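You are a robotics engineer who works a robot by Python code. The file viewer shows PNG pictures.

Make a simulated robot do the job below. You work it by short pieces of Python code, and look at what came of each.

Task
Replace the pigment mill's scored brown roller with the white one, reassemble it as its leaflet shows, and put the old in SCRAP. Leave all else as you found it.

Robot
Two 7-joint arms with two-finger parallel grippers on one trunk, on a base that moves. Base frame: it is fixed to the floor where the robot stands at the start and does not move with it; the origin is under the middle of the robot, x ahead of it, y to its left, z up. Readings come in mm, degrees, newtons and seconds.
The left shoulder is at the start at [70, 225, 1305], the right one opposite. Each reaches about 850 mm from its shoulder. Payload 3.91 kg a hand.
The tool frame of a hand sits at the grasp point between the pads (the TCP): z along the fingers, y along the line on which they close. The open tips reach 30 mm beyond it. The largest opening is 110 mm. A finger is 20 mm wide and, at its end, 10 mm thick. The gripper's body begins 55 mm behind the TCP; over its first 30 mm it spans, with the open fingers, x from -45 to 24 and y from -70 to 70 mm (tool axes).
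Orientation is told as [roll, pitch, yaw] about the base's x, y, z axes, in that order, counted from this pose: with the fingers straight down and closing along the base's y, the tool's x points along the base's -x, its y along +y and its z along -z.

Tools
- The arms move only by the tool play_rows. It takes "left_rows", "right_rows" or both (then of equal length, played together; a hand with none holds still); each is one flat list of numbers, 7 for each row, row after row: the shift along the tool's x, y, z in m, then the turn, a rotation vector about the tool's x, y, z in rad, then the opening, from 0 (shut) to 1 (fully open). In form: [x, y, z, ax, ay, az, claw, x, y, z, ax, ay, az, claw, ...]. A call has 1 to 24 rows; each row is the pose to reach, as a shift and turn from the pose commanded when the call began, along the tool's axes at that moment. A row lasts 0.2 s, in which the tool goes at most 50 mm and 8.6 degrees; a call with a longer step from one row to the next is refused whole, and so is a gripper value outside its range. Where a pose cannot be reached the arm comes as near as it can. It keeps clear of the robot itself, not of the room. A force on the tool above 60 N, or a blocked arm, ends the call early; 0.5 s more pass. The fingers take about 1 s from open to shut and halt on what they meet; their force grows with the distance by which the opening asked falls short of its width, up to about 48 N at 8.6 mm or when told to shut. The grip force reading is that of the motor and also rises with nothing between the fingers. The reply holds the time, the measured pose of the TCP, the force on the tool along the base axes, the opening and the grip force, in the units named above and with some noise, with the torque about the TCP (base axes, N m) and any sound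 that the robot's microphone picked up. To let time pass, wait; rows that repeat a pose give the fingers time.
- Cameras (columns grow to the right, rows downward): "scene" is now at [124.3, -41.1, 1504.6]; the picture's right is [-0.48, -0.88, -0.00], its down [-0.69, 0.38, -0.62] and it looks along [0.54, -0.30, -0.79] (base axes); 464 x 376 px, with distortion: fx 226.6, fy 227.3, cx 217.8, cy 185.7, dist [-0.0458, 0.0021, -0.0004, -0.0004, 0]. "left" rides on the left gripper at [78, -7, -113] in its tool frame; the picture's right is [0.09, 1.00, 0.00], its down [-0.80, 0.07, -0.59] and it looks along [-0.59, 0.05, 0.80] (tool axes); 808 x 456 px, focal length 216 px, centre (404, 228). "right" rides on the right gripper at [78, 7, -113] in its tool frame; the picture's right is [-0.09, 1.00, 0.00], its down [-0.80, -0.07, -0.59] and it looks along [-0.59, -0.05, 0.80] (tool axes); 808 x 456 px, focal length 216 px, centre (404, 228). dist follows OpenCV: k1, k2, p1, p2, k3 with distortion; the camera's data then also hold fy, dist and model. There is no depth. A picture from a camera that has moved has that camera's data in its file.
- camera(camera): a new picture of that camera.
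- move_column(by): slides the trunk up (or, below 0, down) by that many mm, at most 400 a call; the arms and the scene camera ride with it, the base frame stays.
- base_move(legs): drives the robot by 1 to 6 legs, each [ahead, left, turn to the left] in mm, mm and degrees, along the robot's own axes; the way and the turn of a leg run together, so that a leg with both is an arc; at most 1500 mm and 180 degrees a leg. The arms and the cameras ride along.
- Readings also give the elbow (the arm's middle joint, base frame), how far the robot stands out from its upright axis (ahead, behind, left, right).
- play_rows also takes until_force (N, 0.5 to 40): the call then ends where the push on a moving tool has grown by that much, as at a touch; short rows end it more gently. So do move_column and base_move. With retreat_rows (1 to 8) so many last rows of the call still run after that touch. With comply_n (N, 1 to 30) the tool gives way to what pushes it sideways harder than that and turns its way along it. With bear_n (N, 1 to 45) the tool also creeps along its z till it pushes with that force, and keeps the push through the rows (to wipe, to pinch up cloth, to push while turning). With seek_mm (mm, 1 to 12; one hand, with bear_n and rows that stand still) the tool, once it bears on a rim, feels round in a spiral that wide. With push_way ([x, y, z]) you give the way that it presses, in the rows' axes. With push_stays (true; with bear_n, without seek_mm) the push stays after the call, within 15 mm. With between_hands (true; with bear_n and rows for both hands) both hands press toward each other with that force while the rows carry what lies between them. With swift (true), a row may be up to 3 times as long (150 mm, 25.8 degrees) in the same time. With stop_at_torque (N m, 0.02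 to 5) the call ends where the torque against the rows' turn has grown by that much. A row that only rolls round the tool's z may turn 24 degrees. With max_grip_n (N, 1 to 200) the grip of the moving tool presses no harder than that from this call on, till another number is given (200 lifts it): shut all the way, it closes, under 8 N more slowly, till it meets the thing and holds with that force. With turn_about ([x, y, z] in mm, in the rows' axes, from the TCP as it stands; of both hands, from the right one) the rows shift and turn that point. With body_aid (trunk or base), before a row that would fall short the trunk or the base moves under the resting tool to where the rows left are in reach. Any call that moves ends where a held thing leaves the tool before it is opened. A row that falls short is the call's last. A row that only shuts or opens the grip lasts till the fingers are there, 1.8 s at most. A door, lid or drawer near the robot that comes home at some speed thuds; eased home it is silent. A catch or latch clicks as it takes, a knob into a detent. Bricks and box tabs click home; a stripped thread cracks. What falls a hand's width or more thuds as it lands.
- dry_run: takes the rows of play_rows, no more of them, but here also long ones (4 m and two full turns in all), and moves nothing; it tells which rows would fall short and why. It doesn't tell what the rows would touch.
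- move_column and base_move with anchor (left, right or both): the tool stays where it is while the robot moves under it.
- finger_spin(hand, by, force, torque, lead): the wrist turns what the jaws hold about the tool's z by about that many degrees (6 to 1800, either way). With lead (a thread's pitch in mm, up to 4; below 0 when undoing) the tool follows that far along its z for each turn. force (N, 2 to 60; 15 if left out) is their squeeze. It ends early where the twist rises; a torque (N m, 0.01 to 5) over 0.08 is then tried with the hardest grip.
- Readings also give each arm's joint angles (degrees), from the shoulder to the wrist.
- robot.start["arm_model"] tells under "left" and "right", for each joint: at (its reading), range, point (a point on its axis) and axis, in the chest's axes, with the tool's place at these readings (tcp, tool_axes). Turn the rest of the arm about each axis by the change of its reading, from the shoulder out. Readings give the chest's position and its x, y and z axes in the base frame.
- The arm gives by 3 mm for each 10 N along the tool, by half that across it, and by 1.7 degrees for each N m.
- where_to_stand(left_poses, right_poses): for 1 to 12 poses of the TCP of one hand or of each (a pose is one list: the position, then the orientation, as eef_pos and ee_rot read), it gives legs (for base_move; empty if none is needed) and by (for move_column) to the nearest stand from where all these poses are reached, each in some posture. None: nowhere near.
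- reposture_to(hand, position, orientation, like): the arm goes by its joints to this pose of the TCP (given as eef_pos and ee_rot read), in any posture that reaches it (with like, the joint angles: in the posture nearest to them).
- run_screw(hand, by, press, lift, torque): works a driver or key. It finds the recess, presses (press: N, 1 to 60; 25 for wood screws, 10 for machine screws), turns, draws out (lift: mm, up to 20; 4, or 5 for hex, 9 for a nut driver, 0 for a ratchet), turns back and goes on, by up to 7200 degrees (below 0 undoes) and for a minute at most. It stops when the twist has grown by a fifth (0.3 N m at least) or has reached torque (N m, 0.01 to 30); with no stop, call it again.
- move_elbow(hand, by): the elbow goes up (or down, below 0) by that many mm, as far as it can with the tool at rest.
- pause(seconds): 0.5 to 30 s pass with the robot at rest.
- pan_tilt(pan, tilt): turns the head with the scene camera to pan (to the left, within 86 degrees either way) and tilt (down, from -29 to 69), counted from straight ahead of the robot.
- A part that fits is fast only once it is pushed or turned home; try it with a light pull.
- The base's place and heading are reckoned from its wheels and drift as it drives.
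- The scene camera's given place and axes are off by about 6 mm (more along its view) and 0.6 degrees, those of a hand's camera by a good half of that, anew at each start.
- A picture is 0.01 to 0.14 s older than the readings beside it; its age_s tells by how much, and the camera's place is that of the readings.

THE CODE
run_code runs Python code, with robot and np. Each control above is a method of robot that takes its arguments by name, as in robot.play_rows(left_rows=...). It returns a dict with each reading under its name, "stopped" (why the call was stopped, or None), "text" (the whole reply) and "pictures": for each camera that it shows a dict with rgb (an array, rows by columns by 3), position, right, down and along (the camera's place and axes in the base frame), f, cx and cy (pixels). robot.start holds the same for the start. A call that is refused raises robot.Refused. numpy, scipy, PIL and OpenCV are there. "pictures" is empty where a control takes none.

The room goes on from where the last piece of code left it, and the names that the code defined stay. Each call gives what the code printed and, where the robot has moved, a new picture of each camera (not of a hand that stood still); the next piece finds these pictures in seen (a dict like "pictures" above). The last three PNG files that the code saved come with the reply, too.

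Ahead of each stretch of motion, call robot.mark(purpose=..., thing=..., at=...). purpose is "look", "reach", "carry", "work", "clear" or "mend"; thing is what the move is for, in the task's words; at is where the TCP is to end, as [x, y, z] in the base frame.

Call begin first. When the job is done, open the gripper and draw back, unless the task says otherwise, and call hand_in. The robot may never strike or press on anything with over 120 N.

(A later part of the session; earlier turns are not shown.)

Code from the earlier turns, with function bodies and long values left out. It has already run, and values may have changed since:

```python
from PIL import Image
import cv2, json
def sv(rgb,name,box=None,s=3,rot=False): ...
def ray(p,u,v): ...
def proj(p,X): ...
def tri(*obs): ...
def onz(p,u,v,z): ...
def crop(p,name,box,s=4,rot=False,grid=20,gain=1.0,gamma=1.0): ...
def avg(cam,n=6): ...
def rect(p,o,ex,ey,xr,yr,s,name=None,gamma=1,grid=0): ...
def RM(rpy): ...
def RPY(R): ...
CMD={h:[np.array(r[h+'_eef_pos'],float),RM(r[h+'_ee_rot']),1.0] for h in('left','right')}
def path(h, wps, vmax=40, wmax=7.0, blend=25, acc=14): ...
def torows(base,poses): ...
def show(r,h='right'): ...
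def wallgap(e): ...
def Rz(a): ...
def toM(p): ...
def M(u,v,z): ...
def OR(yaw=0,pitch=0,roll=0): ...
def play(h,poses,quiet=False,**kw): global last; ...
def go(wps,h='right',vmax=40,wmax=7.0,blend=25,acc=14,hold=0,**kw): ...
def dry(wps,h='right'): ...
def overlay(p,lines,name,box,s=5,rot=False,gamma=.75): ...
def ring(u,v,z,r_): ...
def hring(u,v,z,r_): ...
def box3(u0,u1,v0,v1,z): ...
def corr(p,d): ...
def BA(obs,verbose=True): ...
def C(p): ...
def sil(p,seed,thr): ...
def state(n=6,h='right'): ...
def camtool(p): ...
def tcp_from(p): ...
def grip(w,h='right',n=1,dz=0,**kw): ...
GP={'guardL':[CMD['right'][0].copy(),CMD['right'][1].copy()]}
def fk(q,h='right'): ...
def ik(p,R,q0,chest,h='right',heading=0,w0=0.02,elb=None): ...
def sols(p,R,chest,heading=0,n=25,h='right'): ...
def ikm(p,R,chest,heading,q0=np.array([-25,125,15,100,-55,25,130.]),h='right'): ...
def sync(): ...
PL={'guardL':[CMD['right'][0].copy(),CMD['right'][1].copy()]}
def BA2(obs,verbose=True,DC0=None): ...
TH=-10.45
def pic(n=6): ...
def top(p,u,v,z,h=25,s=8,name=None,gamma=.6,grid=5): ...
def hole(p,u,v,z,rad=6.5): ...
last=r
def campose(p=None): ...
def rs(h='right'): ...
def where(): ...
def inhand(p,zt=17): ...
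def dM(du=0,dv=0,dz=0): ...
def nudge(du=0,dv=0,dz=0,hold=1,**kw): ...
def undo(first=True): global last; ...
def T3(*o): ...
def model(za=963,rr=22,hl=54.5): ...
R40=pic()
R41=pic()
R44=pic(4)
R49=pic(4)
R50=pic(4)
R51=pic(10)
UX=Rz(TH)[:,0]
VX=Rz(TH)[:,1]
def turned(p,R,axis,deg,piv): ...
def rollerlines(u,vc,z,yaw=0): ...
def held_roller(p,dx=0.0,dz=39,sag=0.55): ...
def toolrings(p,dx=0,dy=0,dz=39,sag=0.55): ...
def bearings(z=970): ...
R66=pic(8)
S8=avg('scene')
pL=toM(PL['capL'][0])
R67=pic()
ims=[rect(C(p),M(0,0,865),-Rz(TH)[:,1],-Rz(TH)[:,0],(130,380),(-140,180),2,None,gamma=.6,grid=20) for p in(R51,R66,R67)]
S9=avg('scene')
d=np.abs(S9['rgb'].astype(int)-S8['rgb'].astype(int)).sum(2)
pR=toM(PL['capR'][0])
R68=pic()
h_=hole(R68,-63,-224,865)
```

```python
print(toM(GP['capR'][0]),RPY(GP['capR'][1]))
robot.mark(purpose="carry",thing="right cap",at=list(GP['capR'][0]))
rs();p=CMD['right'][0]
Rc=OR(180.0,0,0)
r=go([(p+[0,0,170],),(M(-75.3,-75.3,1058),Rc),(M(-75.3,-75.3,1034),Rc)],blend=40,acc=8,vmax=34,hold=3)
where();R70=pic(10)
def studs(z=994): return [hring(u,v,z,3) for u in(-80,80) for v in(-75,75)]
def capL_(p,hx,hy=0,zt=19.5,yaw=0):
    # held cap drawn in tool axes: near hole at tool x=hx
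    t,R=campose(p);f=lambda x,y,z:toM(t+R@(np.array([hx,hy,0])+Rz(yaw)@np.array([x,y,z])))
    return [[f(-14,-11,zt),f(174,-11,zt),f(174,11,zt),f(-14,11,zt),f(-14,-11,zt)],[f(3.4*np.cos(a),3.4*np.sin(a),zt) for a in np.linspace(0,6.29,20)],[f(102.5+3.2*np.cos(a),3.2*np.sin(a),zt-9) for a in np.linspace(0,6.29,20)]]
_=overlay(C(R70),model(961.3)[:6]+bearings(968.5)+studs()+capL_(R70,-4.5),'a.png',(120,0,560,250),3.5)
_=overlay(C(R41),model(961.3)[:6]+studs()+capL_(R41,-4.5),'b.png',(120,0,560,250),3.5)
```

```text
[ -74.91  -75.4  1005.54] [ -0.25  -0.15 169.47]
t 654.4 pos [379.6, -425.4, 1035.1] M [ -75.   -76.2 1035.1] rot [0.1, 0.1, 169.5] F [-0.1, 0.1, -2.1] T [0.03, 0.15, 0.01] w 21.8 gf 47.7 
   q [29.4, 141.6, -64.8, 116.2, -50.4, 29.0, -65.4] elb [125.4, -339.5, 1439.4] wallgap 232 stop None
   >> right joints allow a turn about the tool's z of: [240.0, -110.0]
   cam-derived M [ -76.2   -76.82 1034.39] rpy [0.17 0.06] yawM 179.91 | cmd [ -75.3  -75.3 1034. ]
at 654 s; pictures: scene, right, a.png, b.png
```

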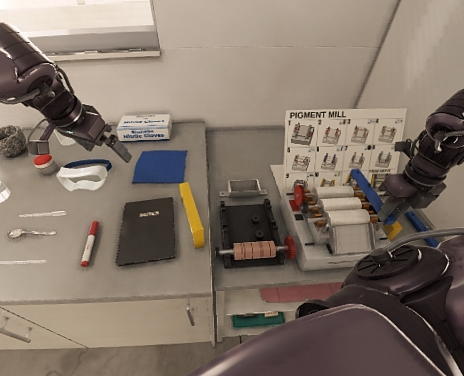

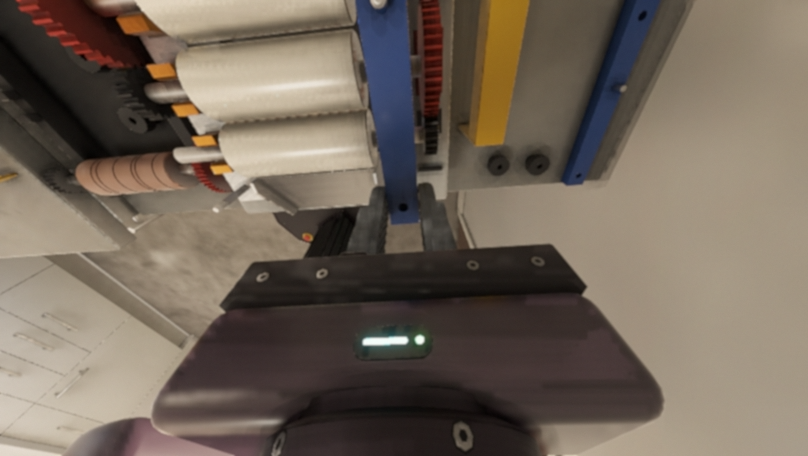

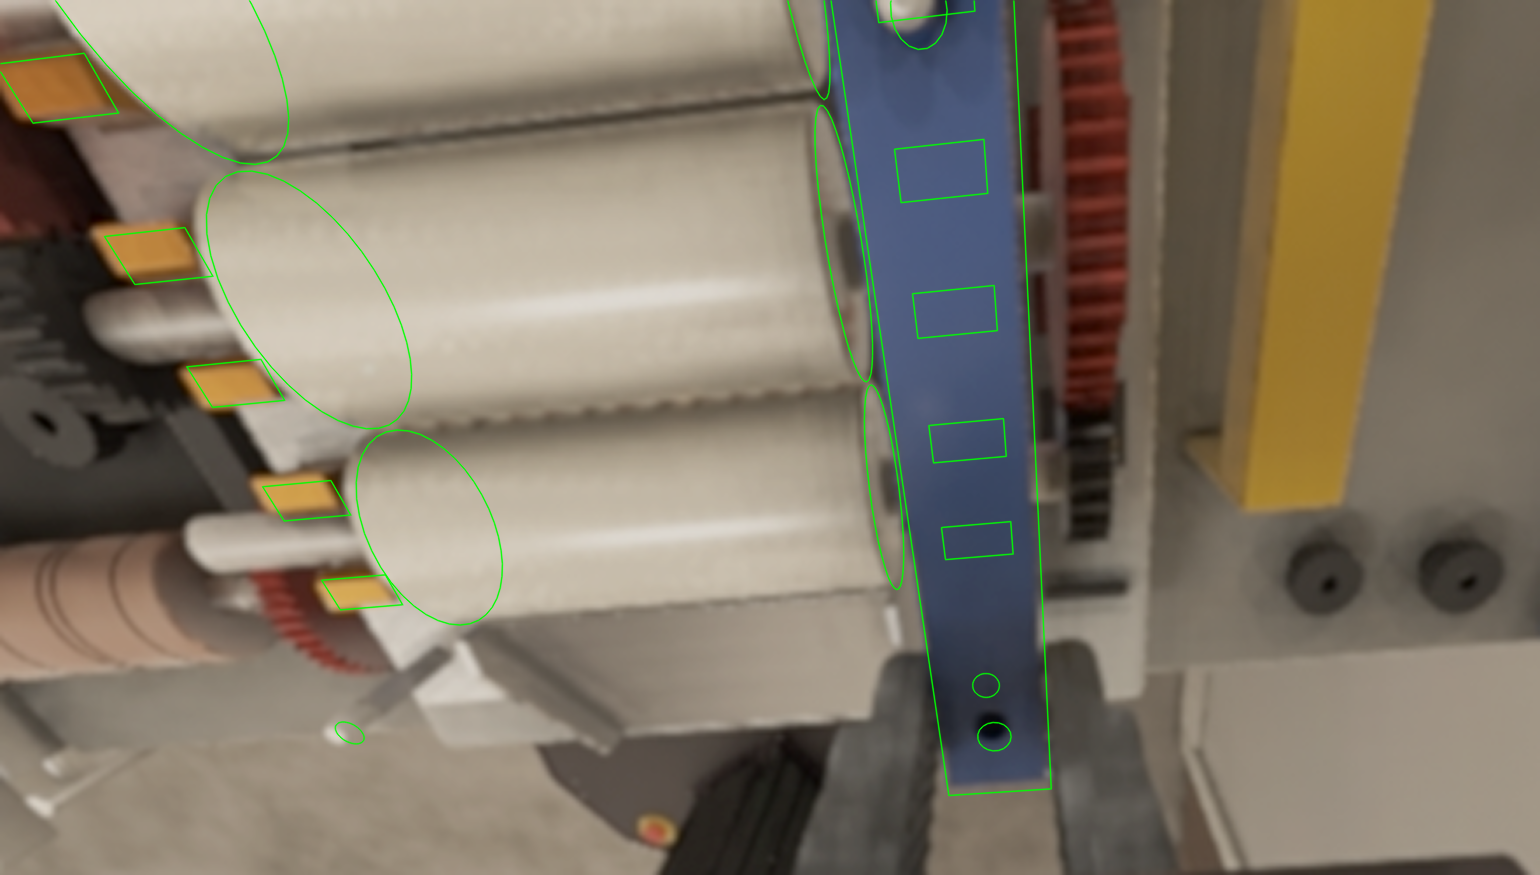

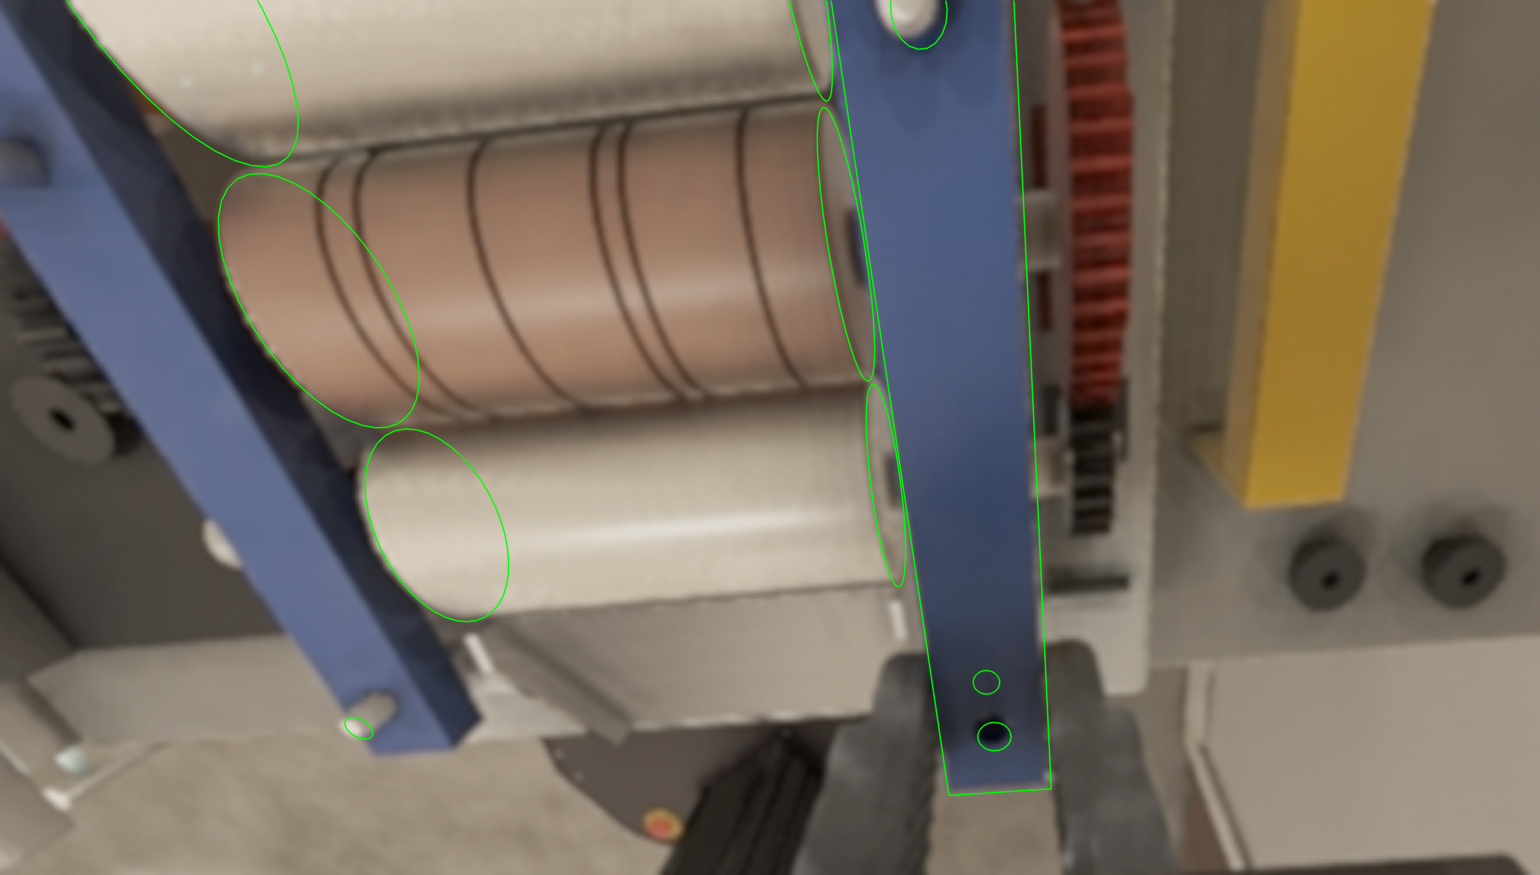

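```python
import inspect
print(toM(CMD['right'][0]), CMD['right'][2])
print({k:np.round(toM(v[0]),1).tolist() for k,v in GP.items()})
print({k:np.round(toM(v[0]),1).tolist() for k,v in PL.items()})
```

```text
[ -75.3  -75.3 1034. ] 0.0
{'guardL': [-9.1, 102.9, 1017.9], 'guardR': [-11.3, -105.0, 1017.2], 'hopper': [22.7, -1.0, 1031.4], 'capR': [-74.9, -75.4, 1005.5], 'capL': [-75.7, 74.0, 1004.7], 'old': [-0.1, -101.1, 1000.4], 'new': [89.6, 146.4, 924.7]}
{'guardL': [9.1, 417.3, 998.8], 'guardR': [8.2, -161.7, 947.2], 'hopper': [169.4, 240.5, 894.6], 'nutBL': [36.1, 221.6, 895.6], 'nutFL': [-21.9, 221.2, 895.9], 'nutFR': [-113.8, -200.3, 889.8], 'nutBR': [-117.0, -251.8, 890.4], 'capR': [-58.6, -224.3, 884.6], 'capL': [-58.8, -271.3, 884.9], 'old': [-78.9, 149.1, 926.5]}
at 654 s; pictures: none, as the robot has not moved
```

```python
R71=pic(8)
for nm,p in (('R40',R40),('R41',R41),('R71',R71)):
    t,R=campose(p);print(nm,toM(t).round(1),RPY(R))
def side(ps,name,box,s=4,rot=False,gamma=.8):
    ims=[]
    for p in ps:
        x0,y0,x1,y1=box
        a=((p['rgb'][y0:y1,x0:x1]/255.)**gamma*255).astype(np.uint8)
        a=cv2.resize(a,None,fx=s,fy=s,interpolation=cv2.INTER_CUBIC)
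        if rot:a=a[::-1,::-1]
        ims.append(a)
    Image.fromarray(np.hstack(ims)).save(name)
side([R40,R41,R71],'a.png',(330,0,490,260),4)
S71=avg('scene')
print(S71['rgb'].shape)
Image.fromarray(cv2.resize(S71['rgb'],None,fx=3,fy=3,interpolation=cv2.INTER_CUBIC)).save('b.png')
```

```text
R40 [ -74.9  -75.4 1005.5] [ -0.25  -0.15 169.47]
R41 [ -75.8  -77.  1036.3] [ -0.17  -0.18 169.39]
R71 [ -76.2  -76.8 1034.4] [  0.17   0.06 169.46]
(376, 464, 3)
at 654 s; pictures: a.png, b.png
```

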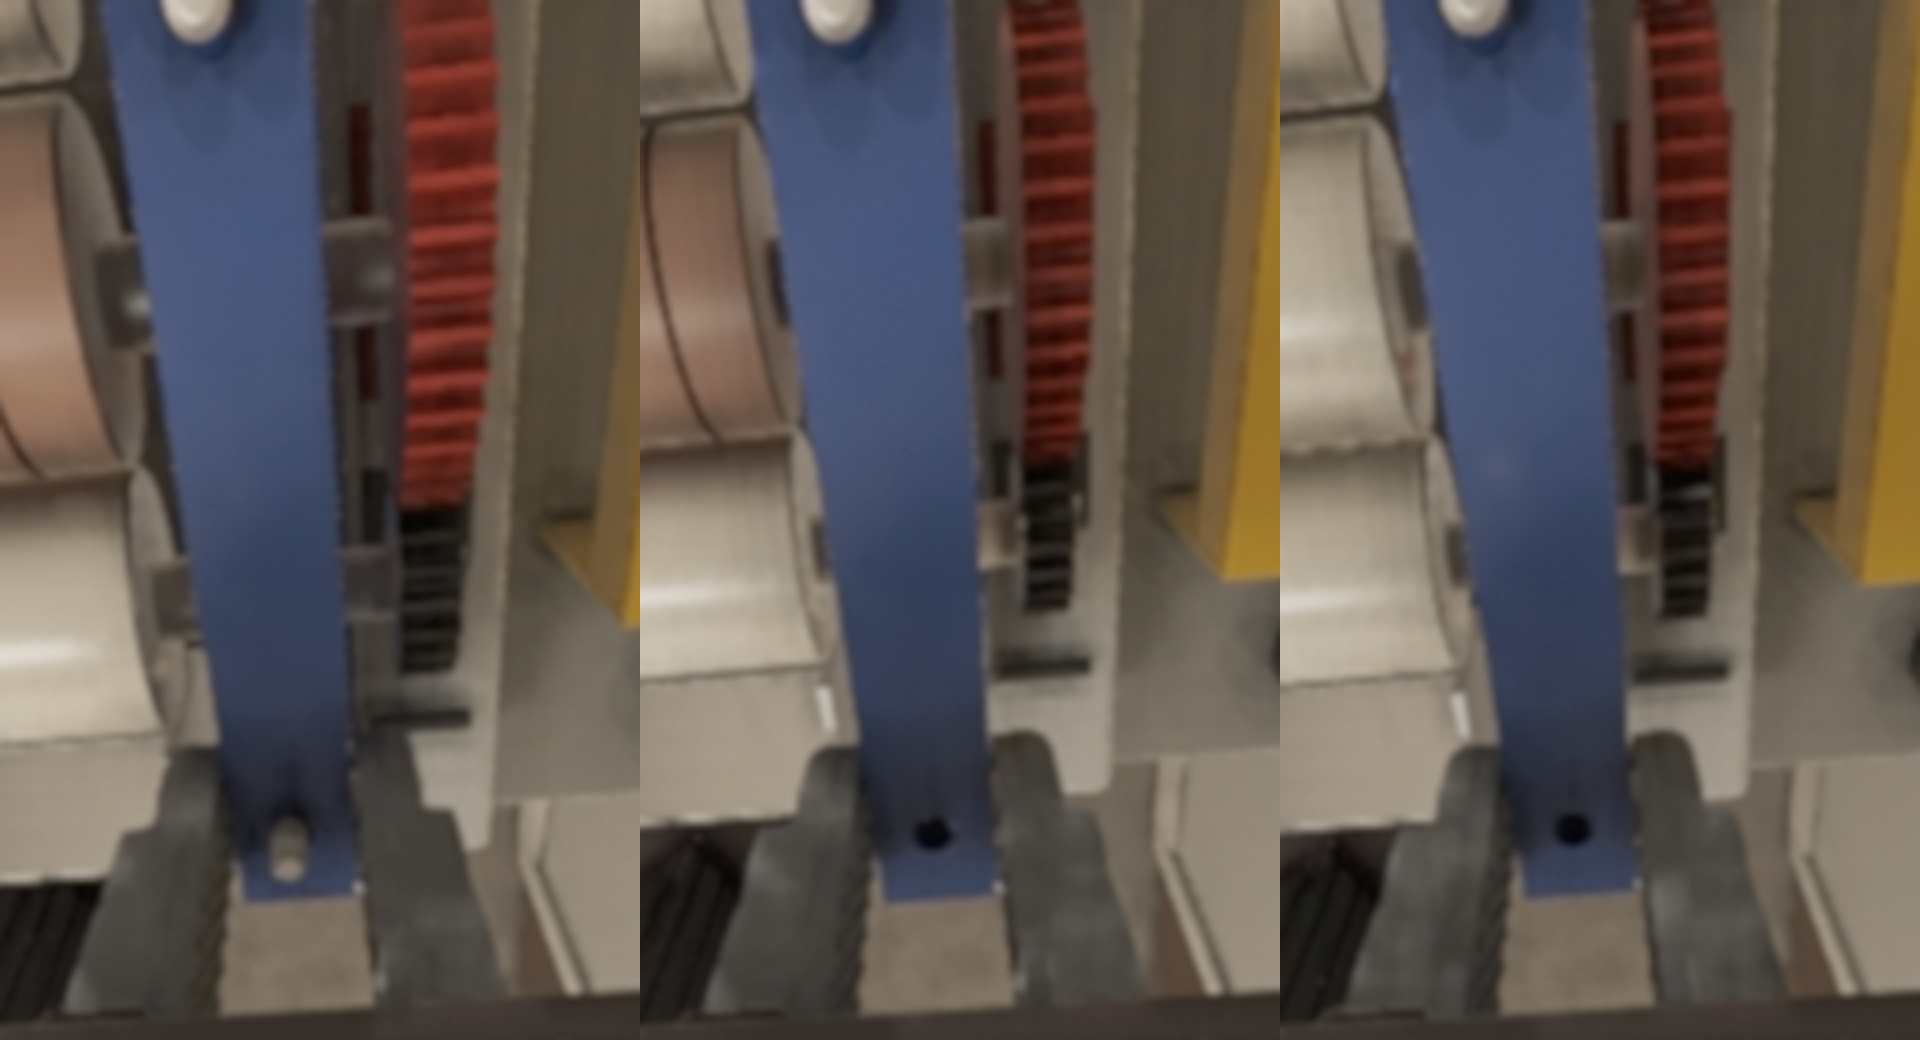

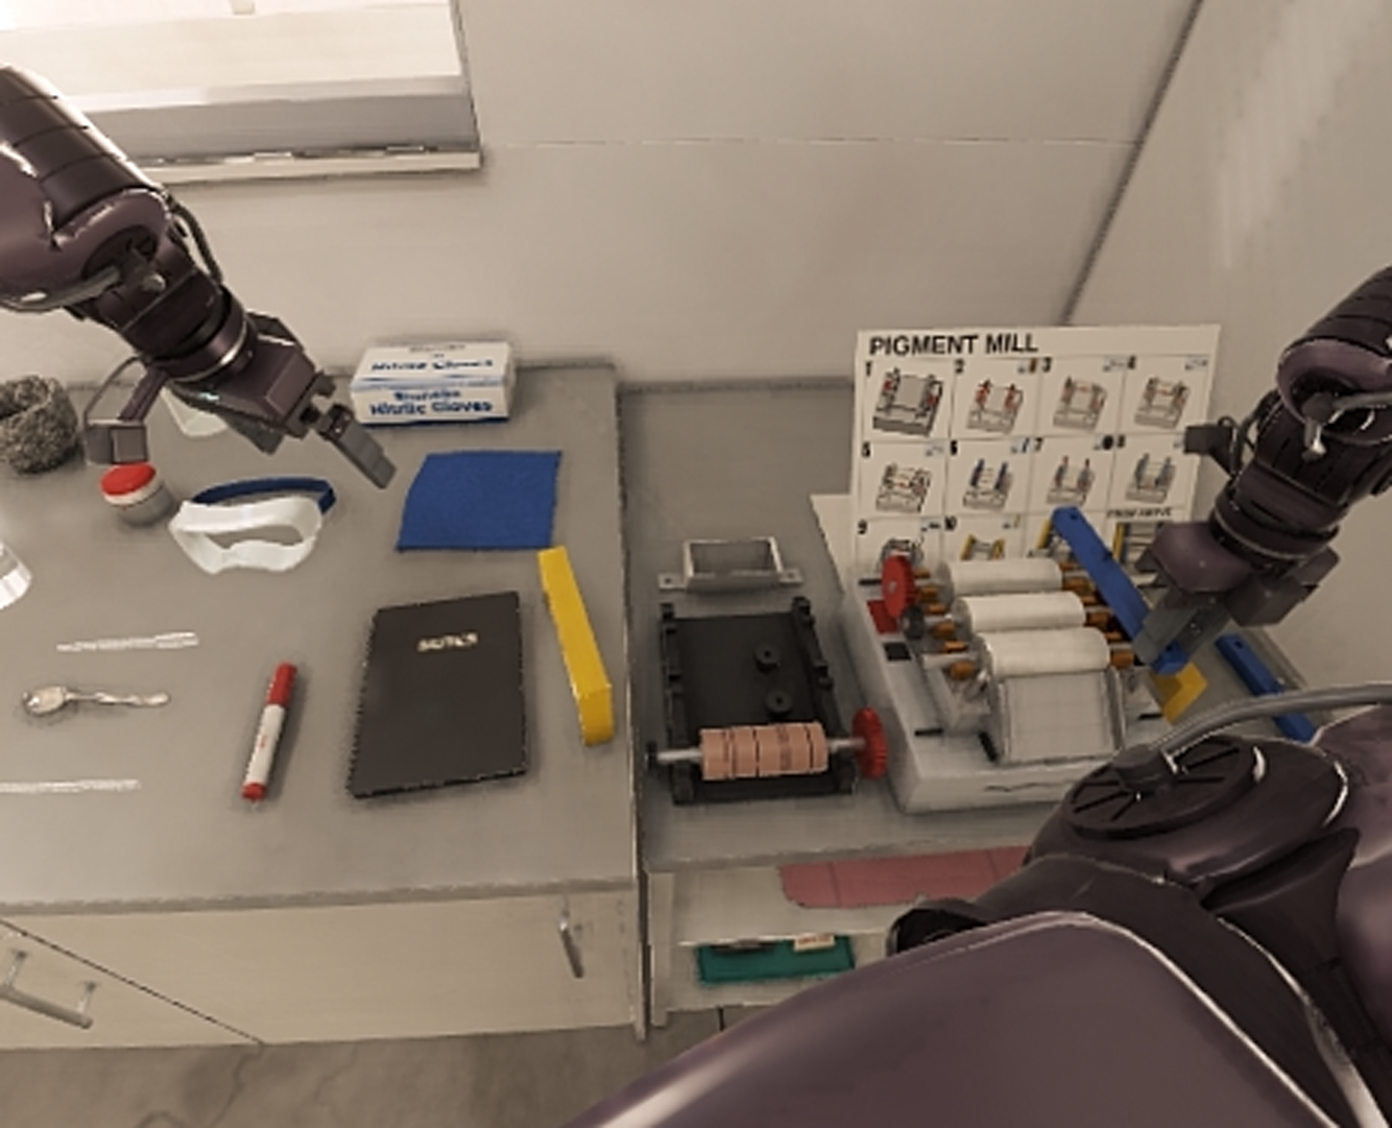

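```python
robot.mark(purpose='carry',thing='right bearing cap',at=M(-75,-75,1006).tolist())
R=OR(179.7)
r=go([(M(-74.8,-73.9,1031),R,None),(M(-74.8,-73.9,1022),R,None)],vmax=4,acc=3,blend=1,until_force=5)
where()
R72=pic(6)
side([R40,R41,R72],'a.png',(330,0,490,260),4)
```

```text
t 655.8 pos [379.0, -421.6, 1024.4] M [ -76.2  -72.6 1024.4] rot [0.3, 0.3, 169.0] F [1.8, -2.5, -1.2] T [-0.02, 0.08, 0.0] w 21.8 gf 47.8 
   q [33.5, 139.2, -66.0, 116.6, -53.5, 25.7, -65.5] elb [121.2, -349.1, 1426.7] wallgap 222 stop None
   >> right joints allow a turn about the tool's z of: [240.0, -110.0]
   cam-derived M [ -77.34  -73.8  1024.31] rpy [0.36 0.33] yawM 179.41 | cmd [ -74.8  -73.9 1022. ]
at 656 s; pictures: scene, right, a.png
```

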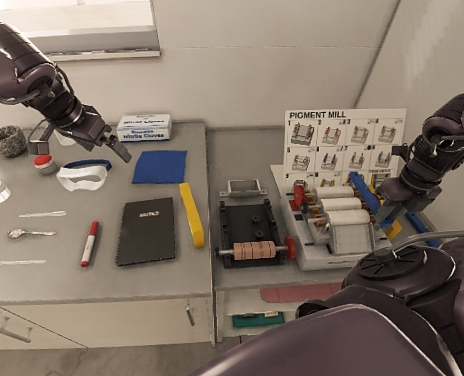

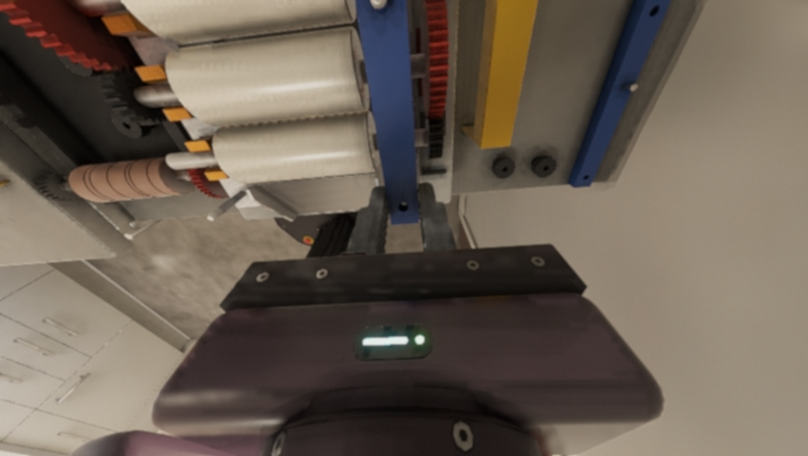

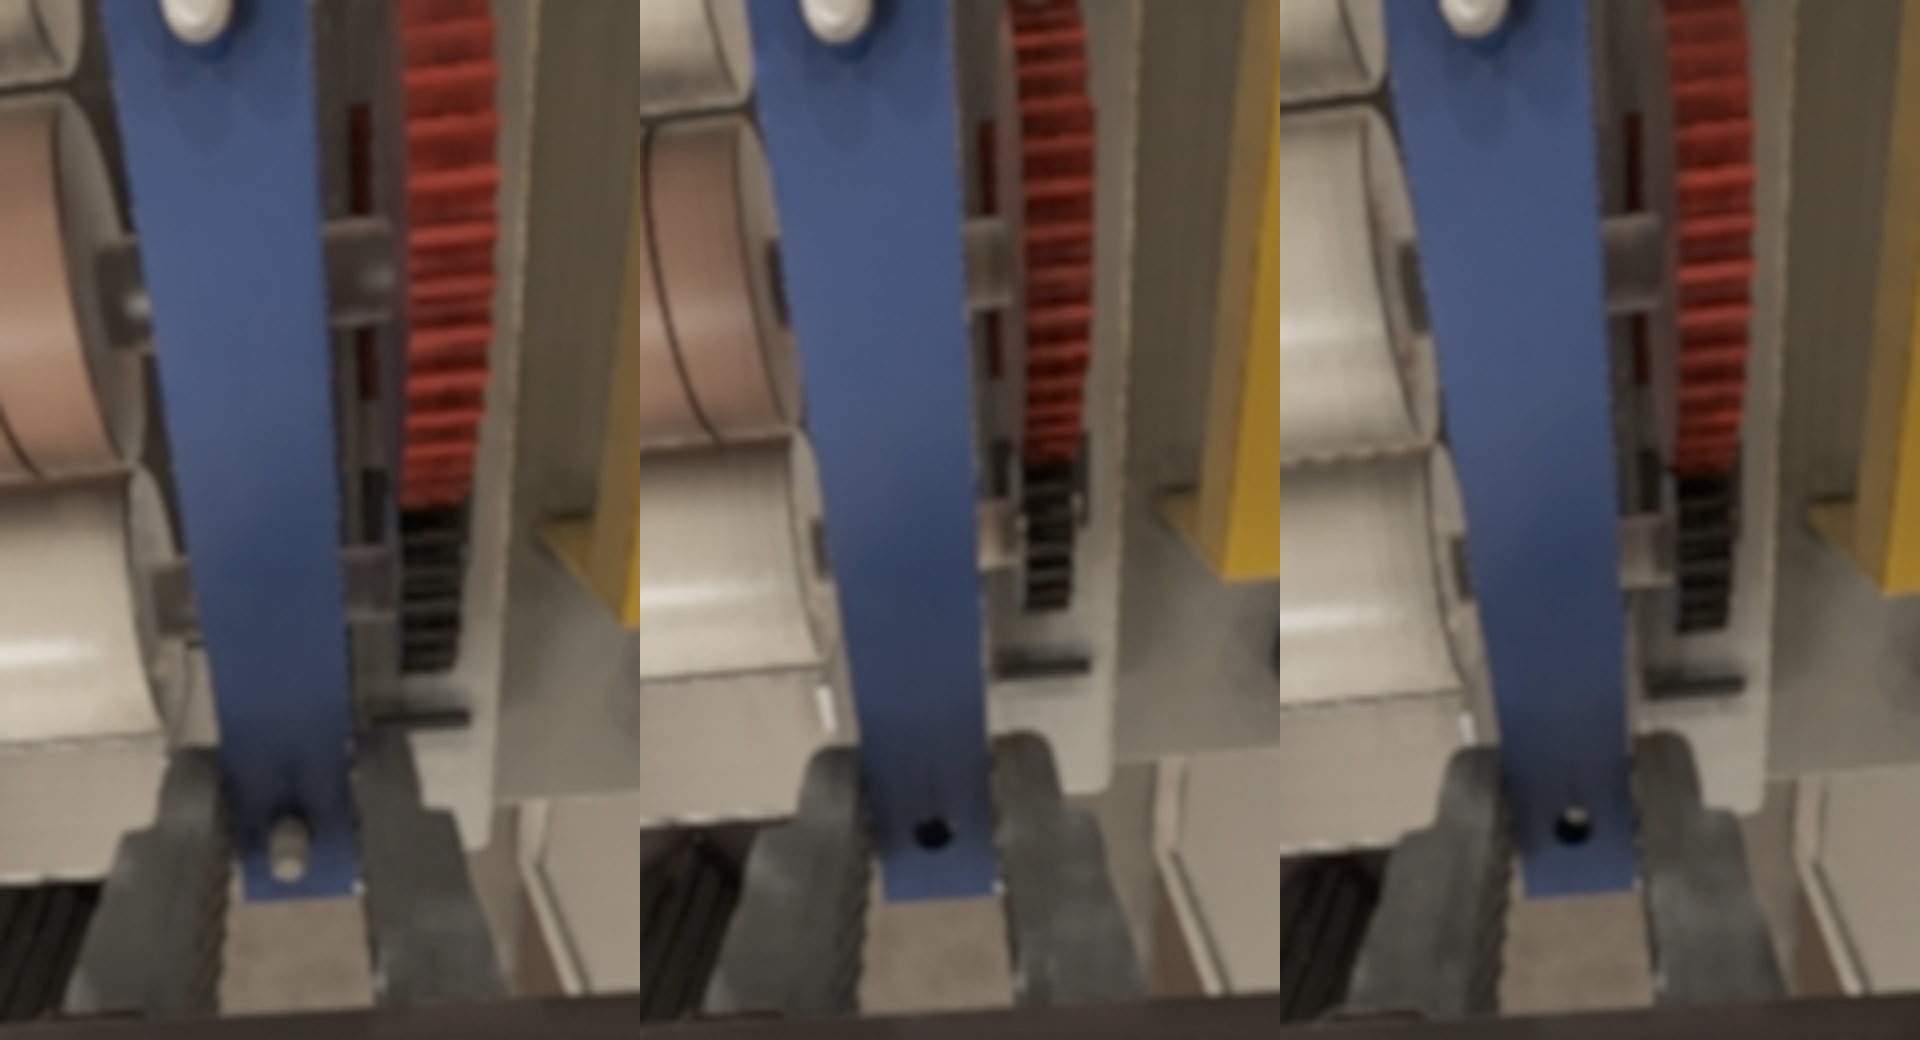

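```python
r=go([(M(-74.4,-74.4,1016),R,None),(M(-74.4,-74.4,1003.5),R,None)],vmax=4,acc=3,blend=1,until_force=7)
where()
R73=pic(6)
side([R40,R72,R73],'a.png',(330,0,490,260),4)
```

```text
t 657.0 pos [378.6, -422.5, 1021.7] M [ -76.5  -73.5 1021.7] rot [0.4, 0.3, 169.0] F [-1.0, -2.0, 0.6] T [-0.02, 0.15, 0.02] w 21.8 gf 47.6 
   q [33.3, 138.9, -65.9, 116.3, -53.5, 25.7, -65.5] elb [122.4, -350.0, 1422.1] wallgap 221 stop stopped in row 3 (right hand): the force on the tool changed by as much as was asked; the commanded pose now lies on the row's line, as far along as the tool got
   >> right joints allow a turn about the tool's z of: [240.0, -110.0]
   >> stopped in row 3 (right hand): the force on the tool changed by as much as was asked; the commanded pose now lies on the row's line, as far along as the tool got
   cam-derived M [ -77.13  -75.92 1022.78] rpy [0.32 0.29] yawM 179.43 | cmd [ -76.46  -73.52 1021.7 ]
at 657 s; pictures: scene, a.png
```

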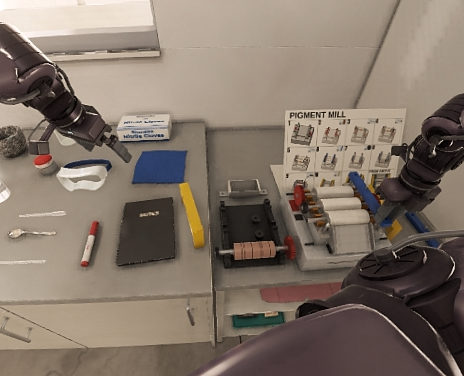

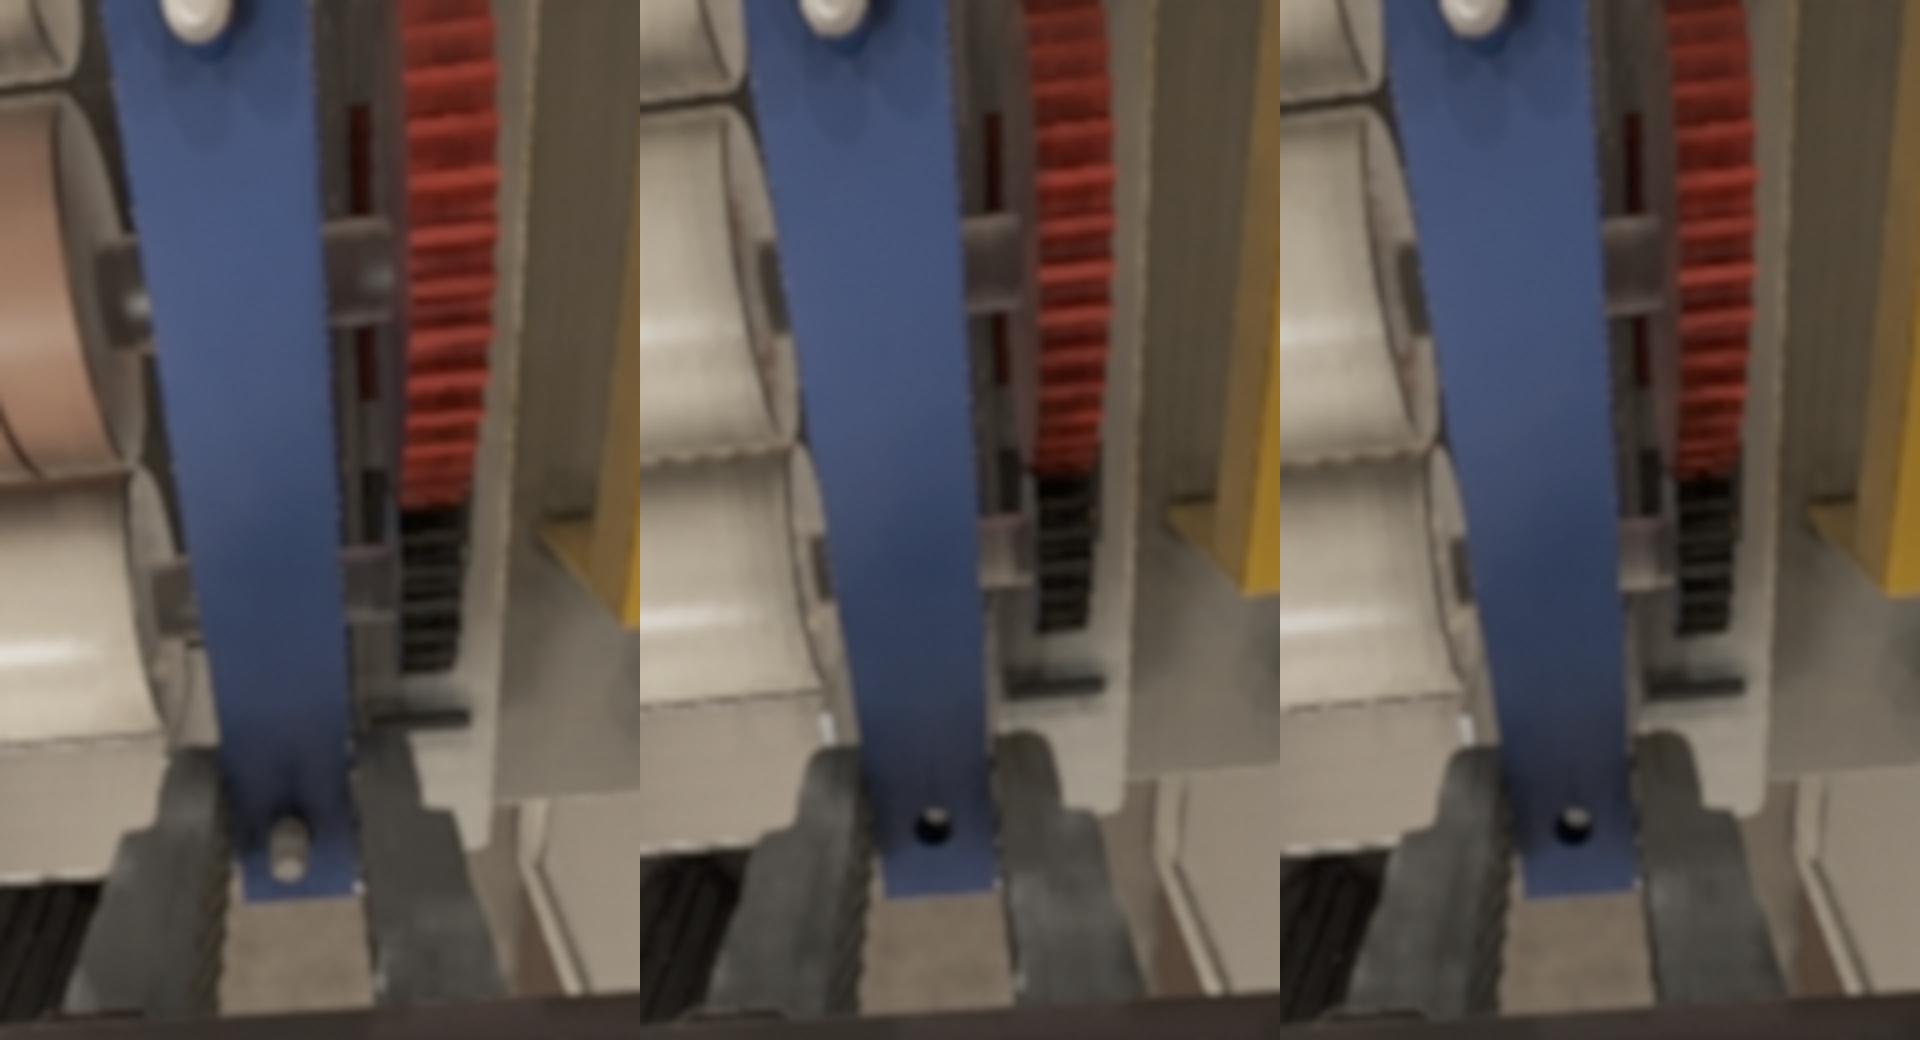

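```python
robot.mark(purpose='work',thing='right bearing cap',at=M(-75,-75,1006).tolist())
CMD['right']=[M(-75.3,-75.0,1022.0),OR(179.7),0.0]
# the true commanded pose after a force stop is on the row's line
CMD['right']=[M(-74.4,-74.4,1021.7),OR(179.7),0.0]
p,R_,g=CMD['right']
r=play('right',[(p,R_,0.0)]*10,bear_n=8)
where()
def FM(r):
    F=np.array(r['right_force']);T=np.array(r['right_torque'])
    Fm=np.array([F@UX,F@VX,F[2]]);Tm=np.array([T@UX,T@VX,T[2]])
    print('   F(M)',Fm.round(1),'T(M)',Tm.round(3));return Fm,Tm
FM(r)
R74=pic(6)
side([R40,R73,R74],'a.png',(330,0,490,260),4)
```

```text
t 659.1 pos [378.6, -422.4, 1021.7] M [ -76.5  -73.4 1021.7] rot [0.3, 0.3, 169.0] F [-1.3, -1.9, 6.4] T [-0.02, 0.21, 0.0] w 21.8 gf 48.3 
   q [33.1, 138.7, -65.9, 116.2, -53.5, 25.5, -65.5] elb [123.3, -350.8, 1424.4] wallgap 221 stop None
   >> right joints allow a turn about the tool's z of: [240.0, -110.0]
   cam-derived M [ -77.05  -75.82 1022.74] rpy [0.45 0.3 ] yawM 179.39 | cmd [ -76.48  -73.42 1021.7 ]
   F(M) [-0.9 -2.1  6.4] T(M) [-0.06  0.2   0.  ]
at 659 s; pictures: scene, a.png
```

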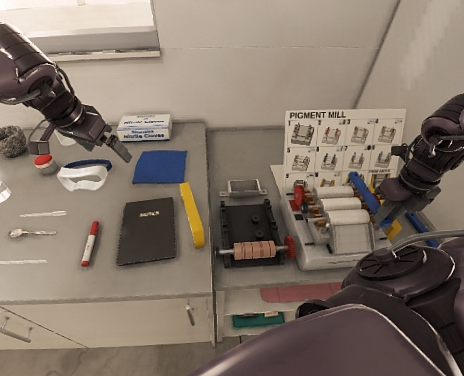

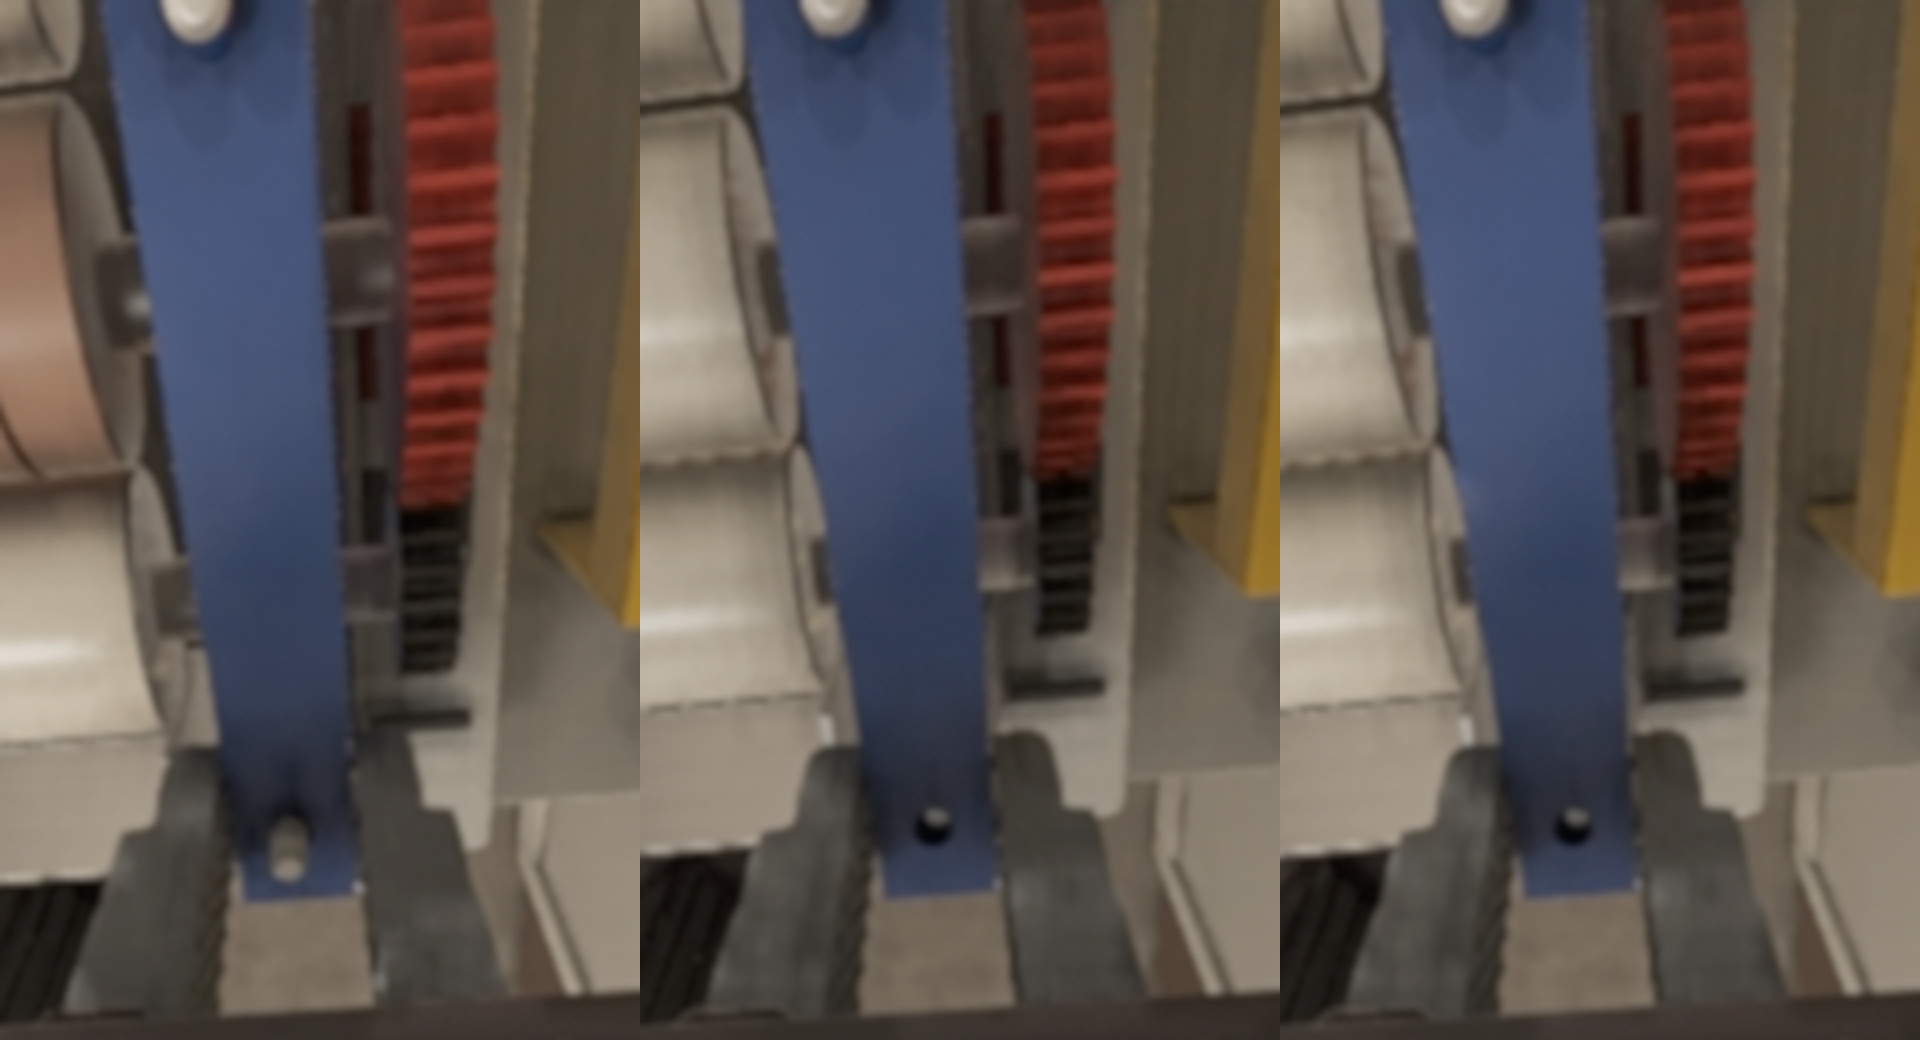

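```python
p,R_,g=CMD['right']
ps=[(p+dM(0.5*k,-1.2*k,0),R_,0.0) for k in (0.25,.5,.75,1,1,1,1,1,1,1,1,1,1,1)]
r=play('right',ps,bear_n=7)
where();FM(r)
R75=pic(6)
side([R40,R74,R75],'a.png',(330,0,490,260),4)
```

```text
t 662.1 pos [378.7, -422.6, 1021.7] M [ -76.3  -73.6 1021.7] rot [0.2, 0.3, 169.0] F [-1.0, -0.7, 5.5] T [0.01, 0.19, 0.0] w 21.8 gf 48.0 
   q [33.1, 138.7, -66.0, 116.0, -53.4, 25.8, -65.7] elb [123.3, -350.8, 1424.4] wallgap 221 stop None
   >> right joints allow a turn about the tool's z of: [240.0, -110.0]
   cam-derived M [ -77.03  -75.93 1022.81] rpy [0.23 0.27] yawM 179.43 | cmd [ -76.35  -73.6  1021.7 ]
   F(M) [-0.9 -0.9  5.5] T(M) [-0.03  0.19  0.  ]
at 662 s; pictures: scene, a.png
```

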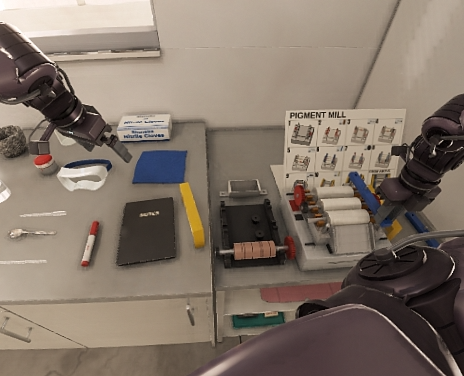

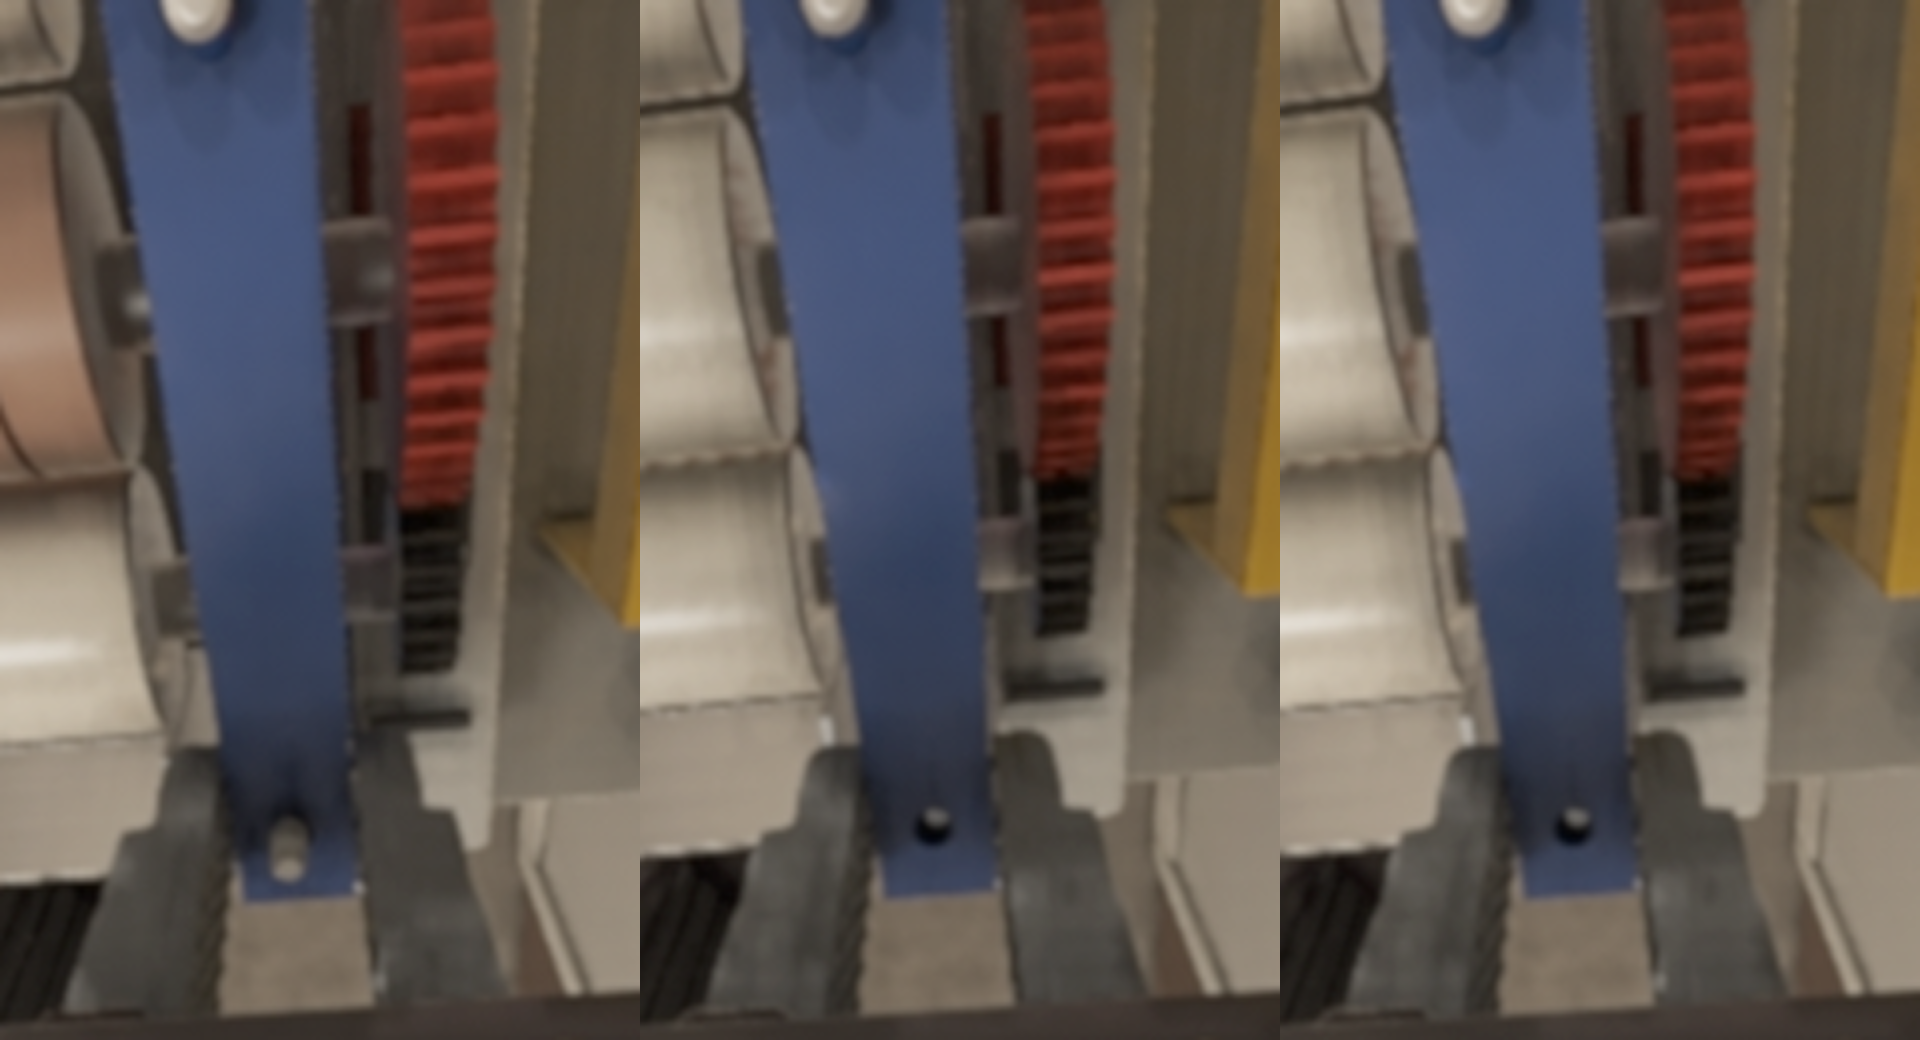

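```python
p,R_,g=CMD['right']
ps=[(p+dM(*d),R_,0.0) for d in [(0.3,0,1.5),(1.2,-0.3,2.2),(1.8,-0.5,2.2),(1.8,-0.5,2.0)]]
r=play('right',ps,quiet=True);FM(r);where()
p,R_,g=CMD['right']
r=play('right',[(p+dM(0,0,-d),R_,0.0) for d in (2,4,6,9,12,15,18,20.5)],until_force=6)
where();FM(r)
R76=pic(6)
side([R40,R75,R76],'a.png',(330,0,490,260),4)
```

```text
F(M) [-2.8 -0.8 -2.1] T(M) [-0.03  0.24 -0.02]
   cam-derived M [ -75.51  -73.2  1022.06] rpy [0.29 0.08] yawM 179.46 | cmd [ -74.55  -74.1  1023.7 ]
t 664.5 pos [380.7, -423.1, 1015.3] M [ -74.3  -73.7 1015.3] rot [0.2, 0.0, 169.0] F [-3.6, 0.4, -2.5] T [0.06, 0.28, 0.03] w 21.8 gf 48.1 
   q [32.8, 137.6, -66.5, 115.6, -53.0, 25.1, -65.5] elb [127.5, -355.9, 1421.6] wallgap 217 stop stopped in row 5 (right hand): the force on the tool changed by as much as was asked; the commanded pose now lies on the row's line, as far along as the tool got
   >> right joints allow a turn about the tool's z of: [240.0, -110.0]
   >> stopped in row 5 (right hand): the force on the tool changed by as much as was asked; the commanded pose now lies on the row's line, as far along as the tool got
   cam-derived M [ -74.37  -75.09 1014.51] rpy [ 0.19 -0.02] yawM 179.39 | cmd [ -74.29  -73.73 1015.3 ]
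   F(M) [-3.6 -0.3 -2.5] T(M) [0.01 0.29 0.03]
at 665 s; pictures: scene, right, a.png
```

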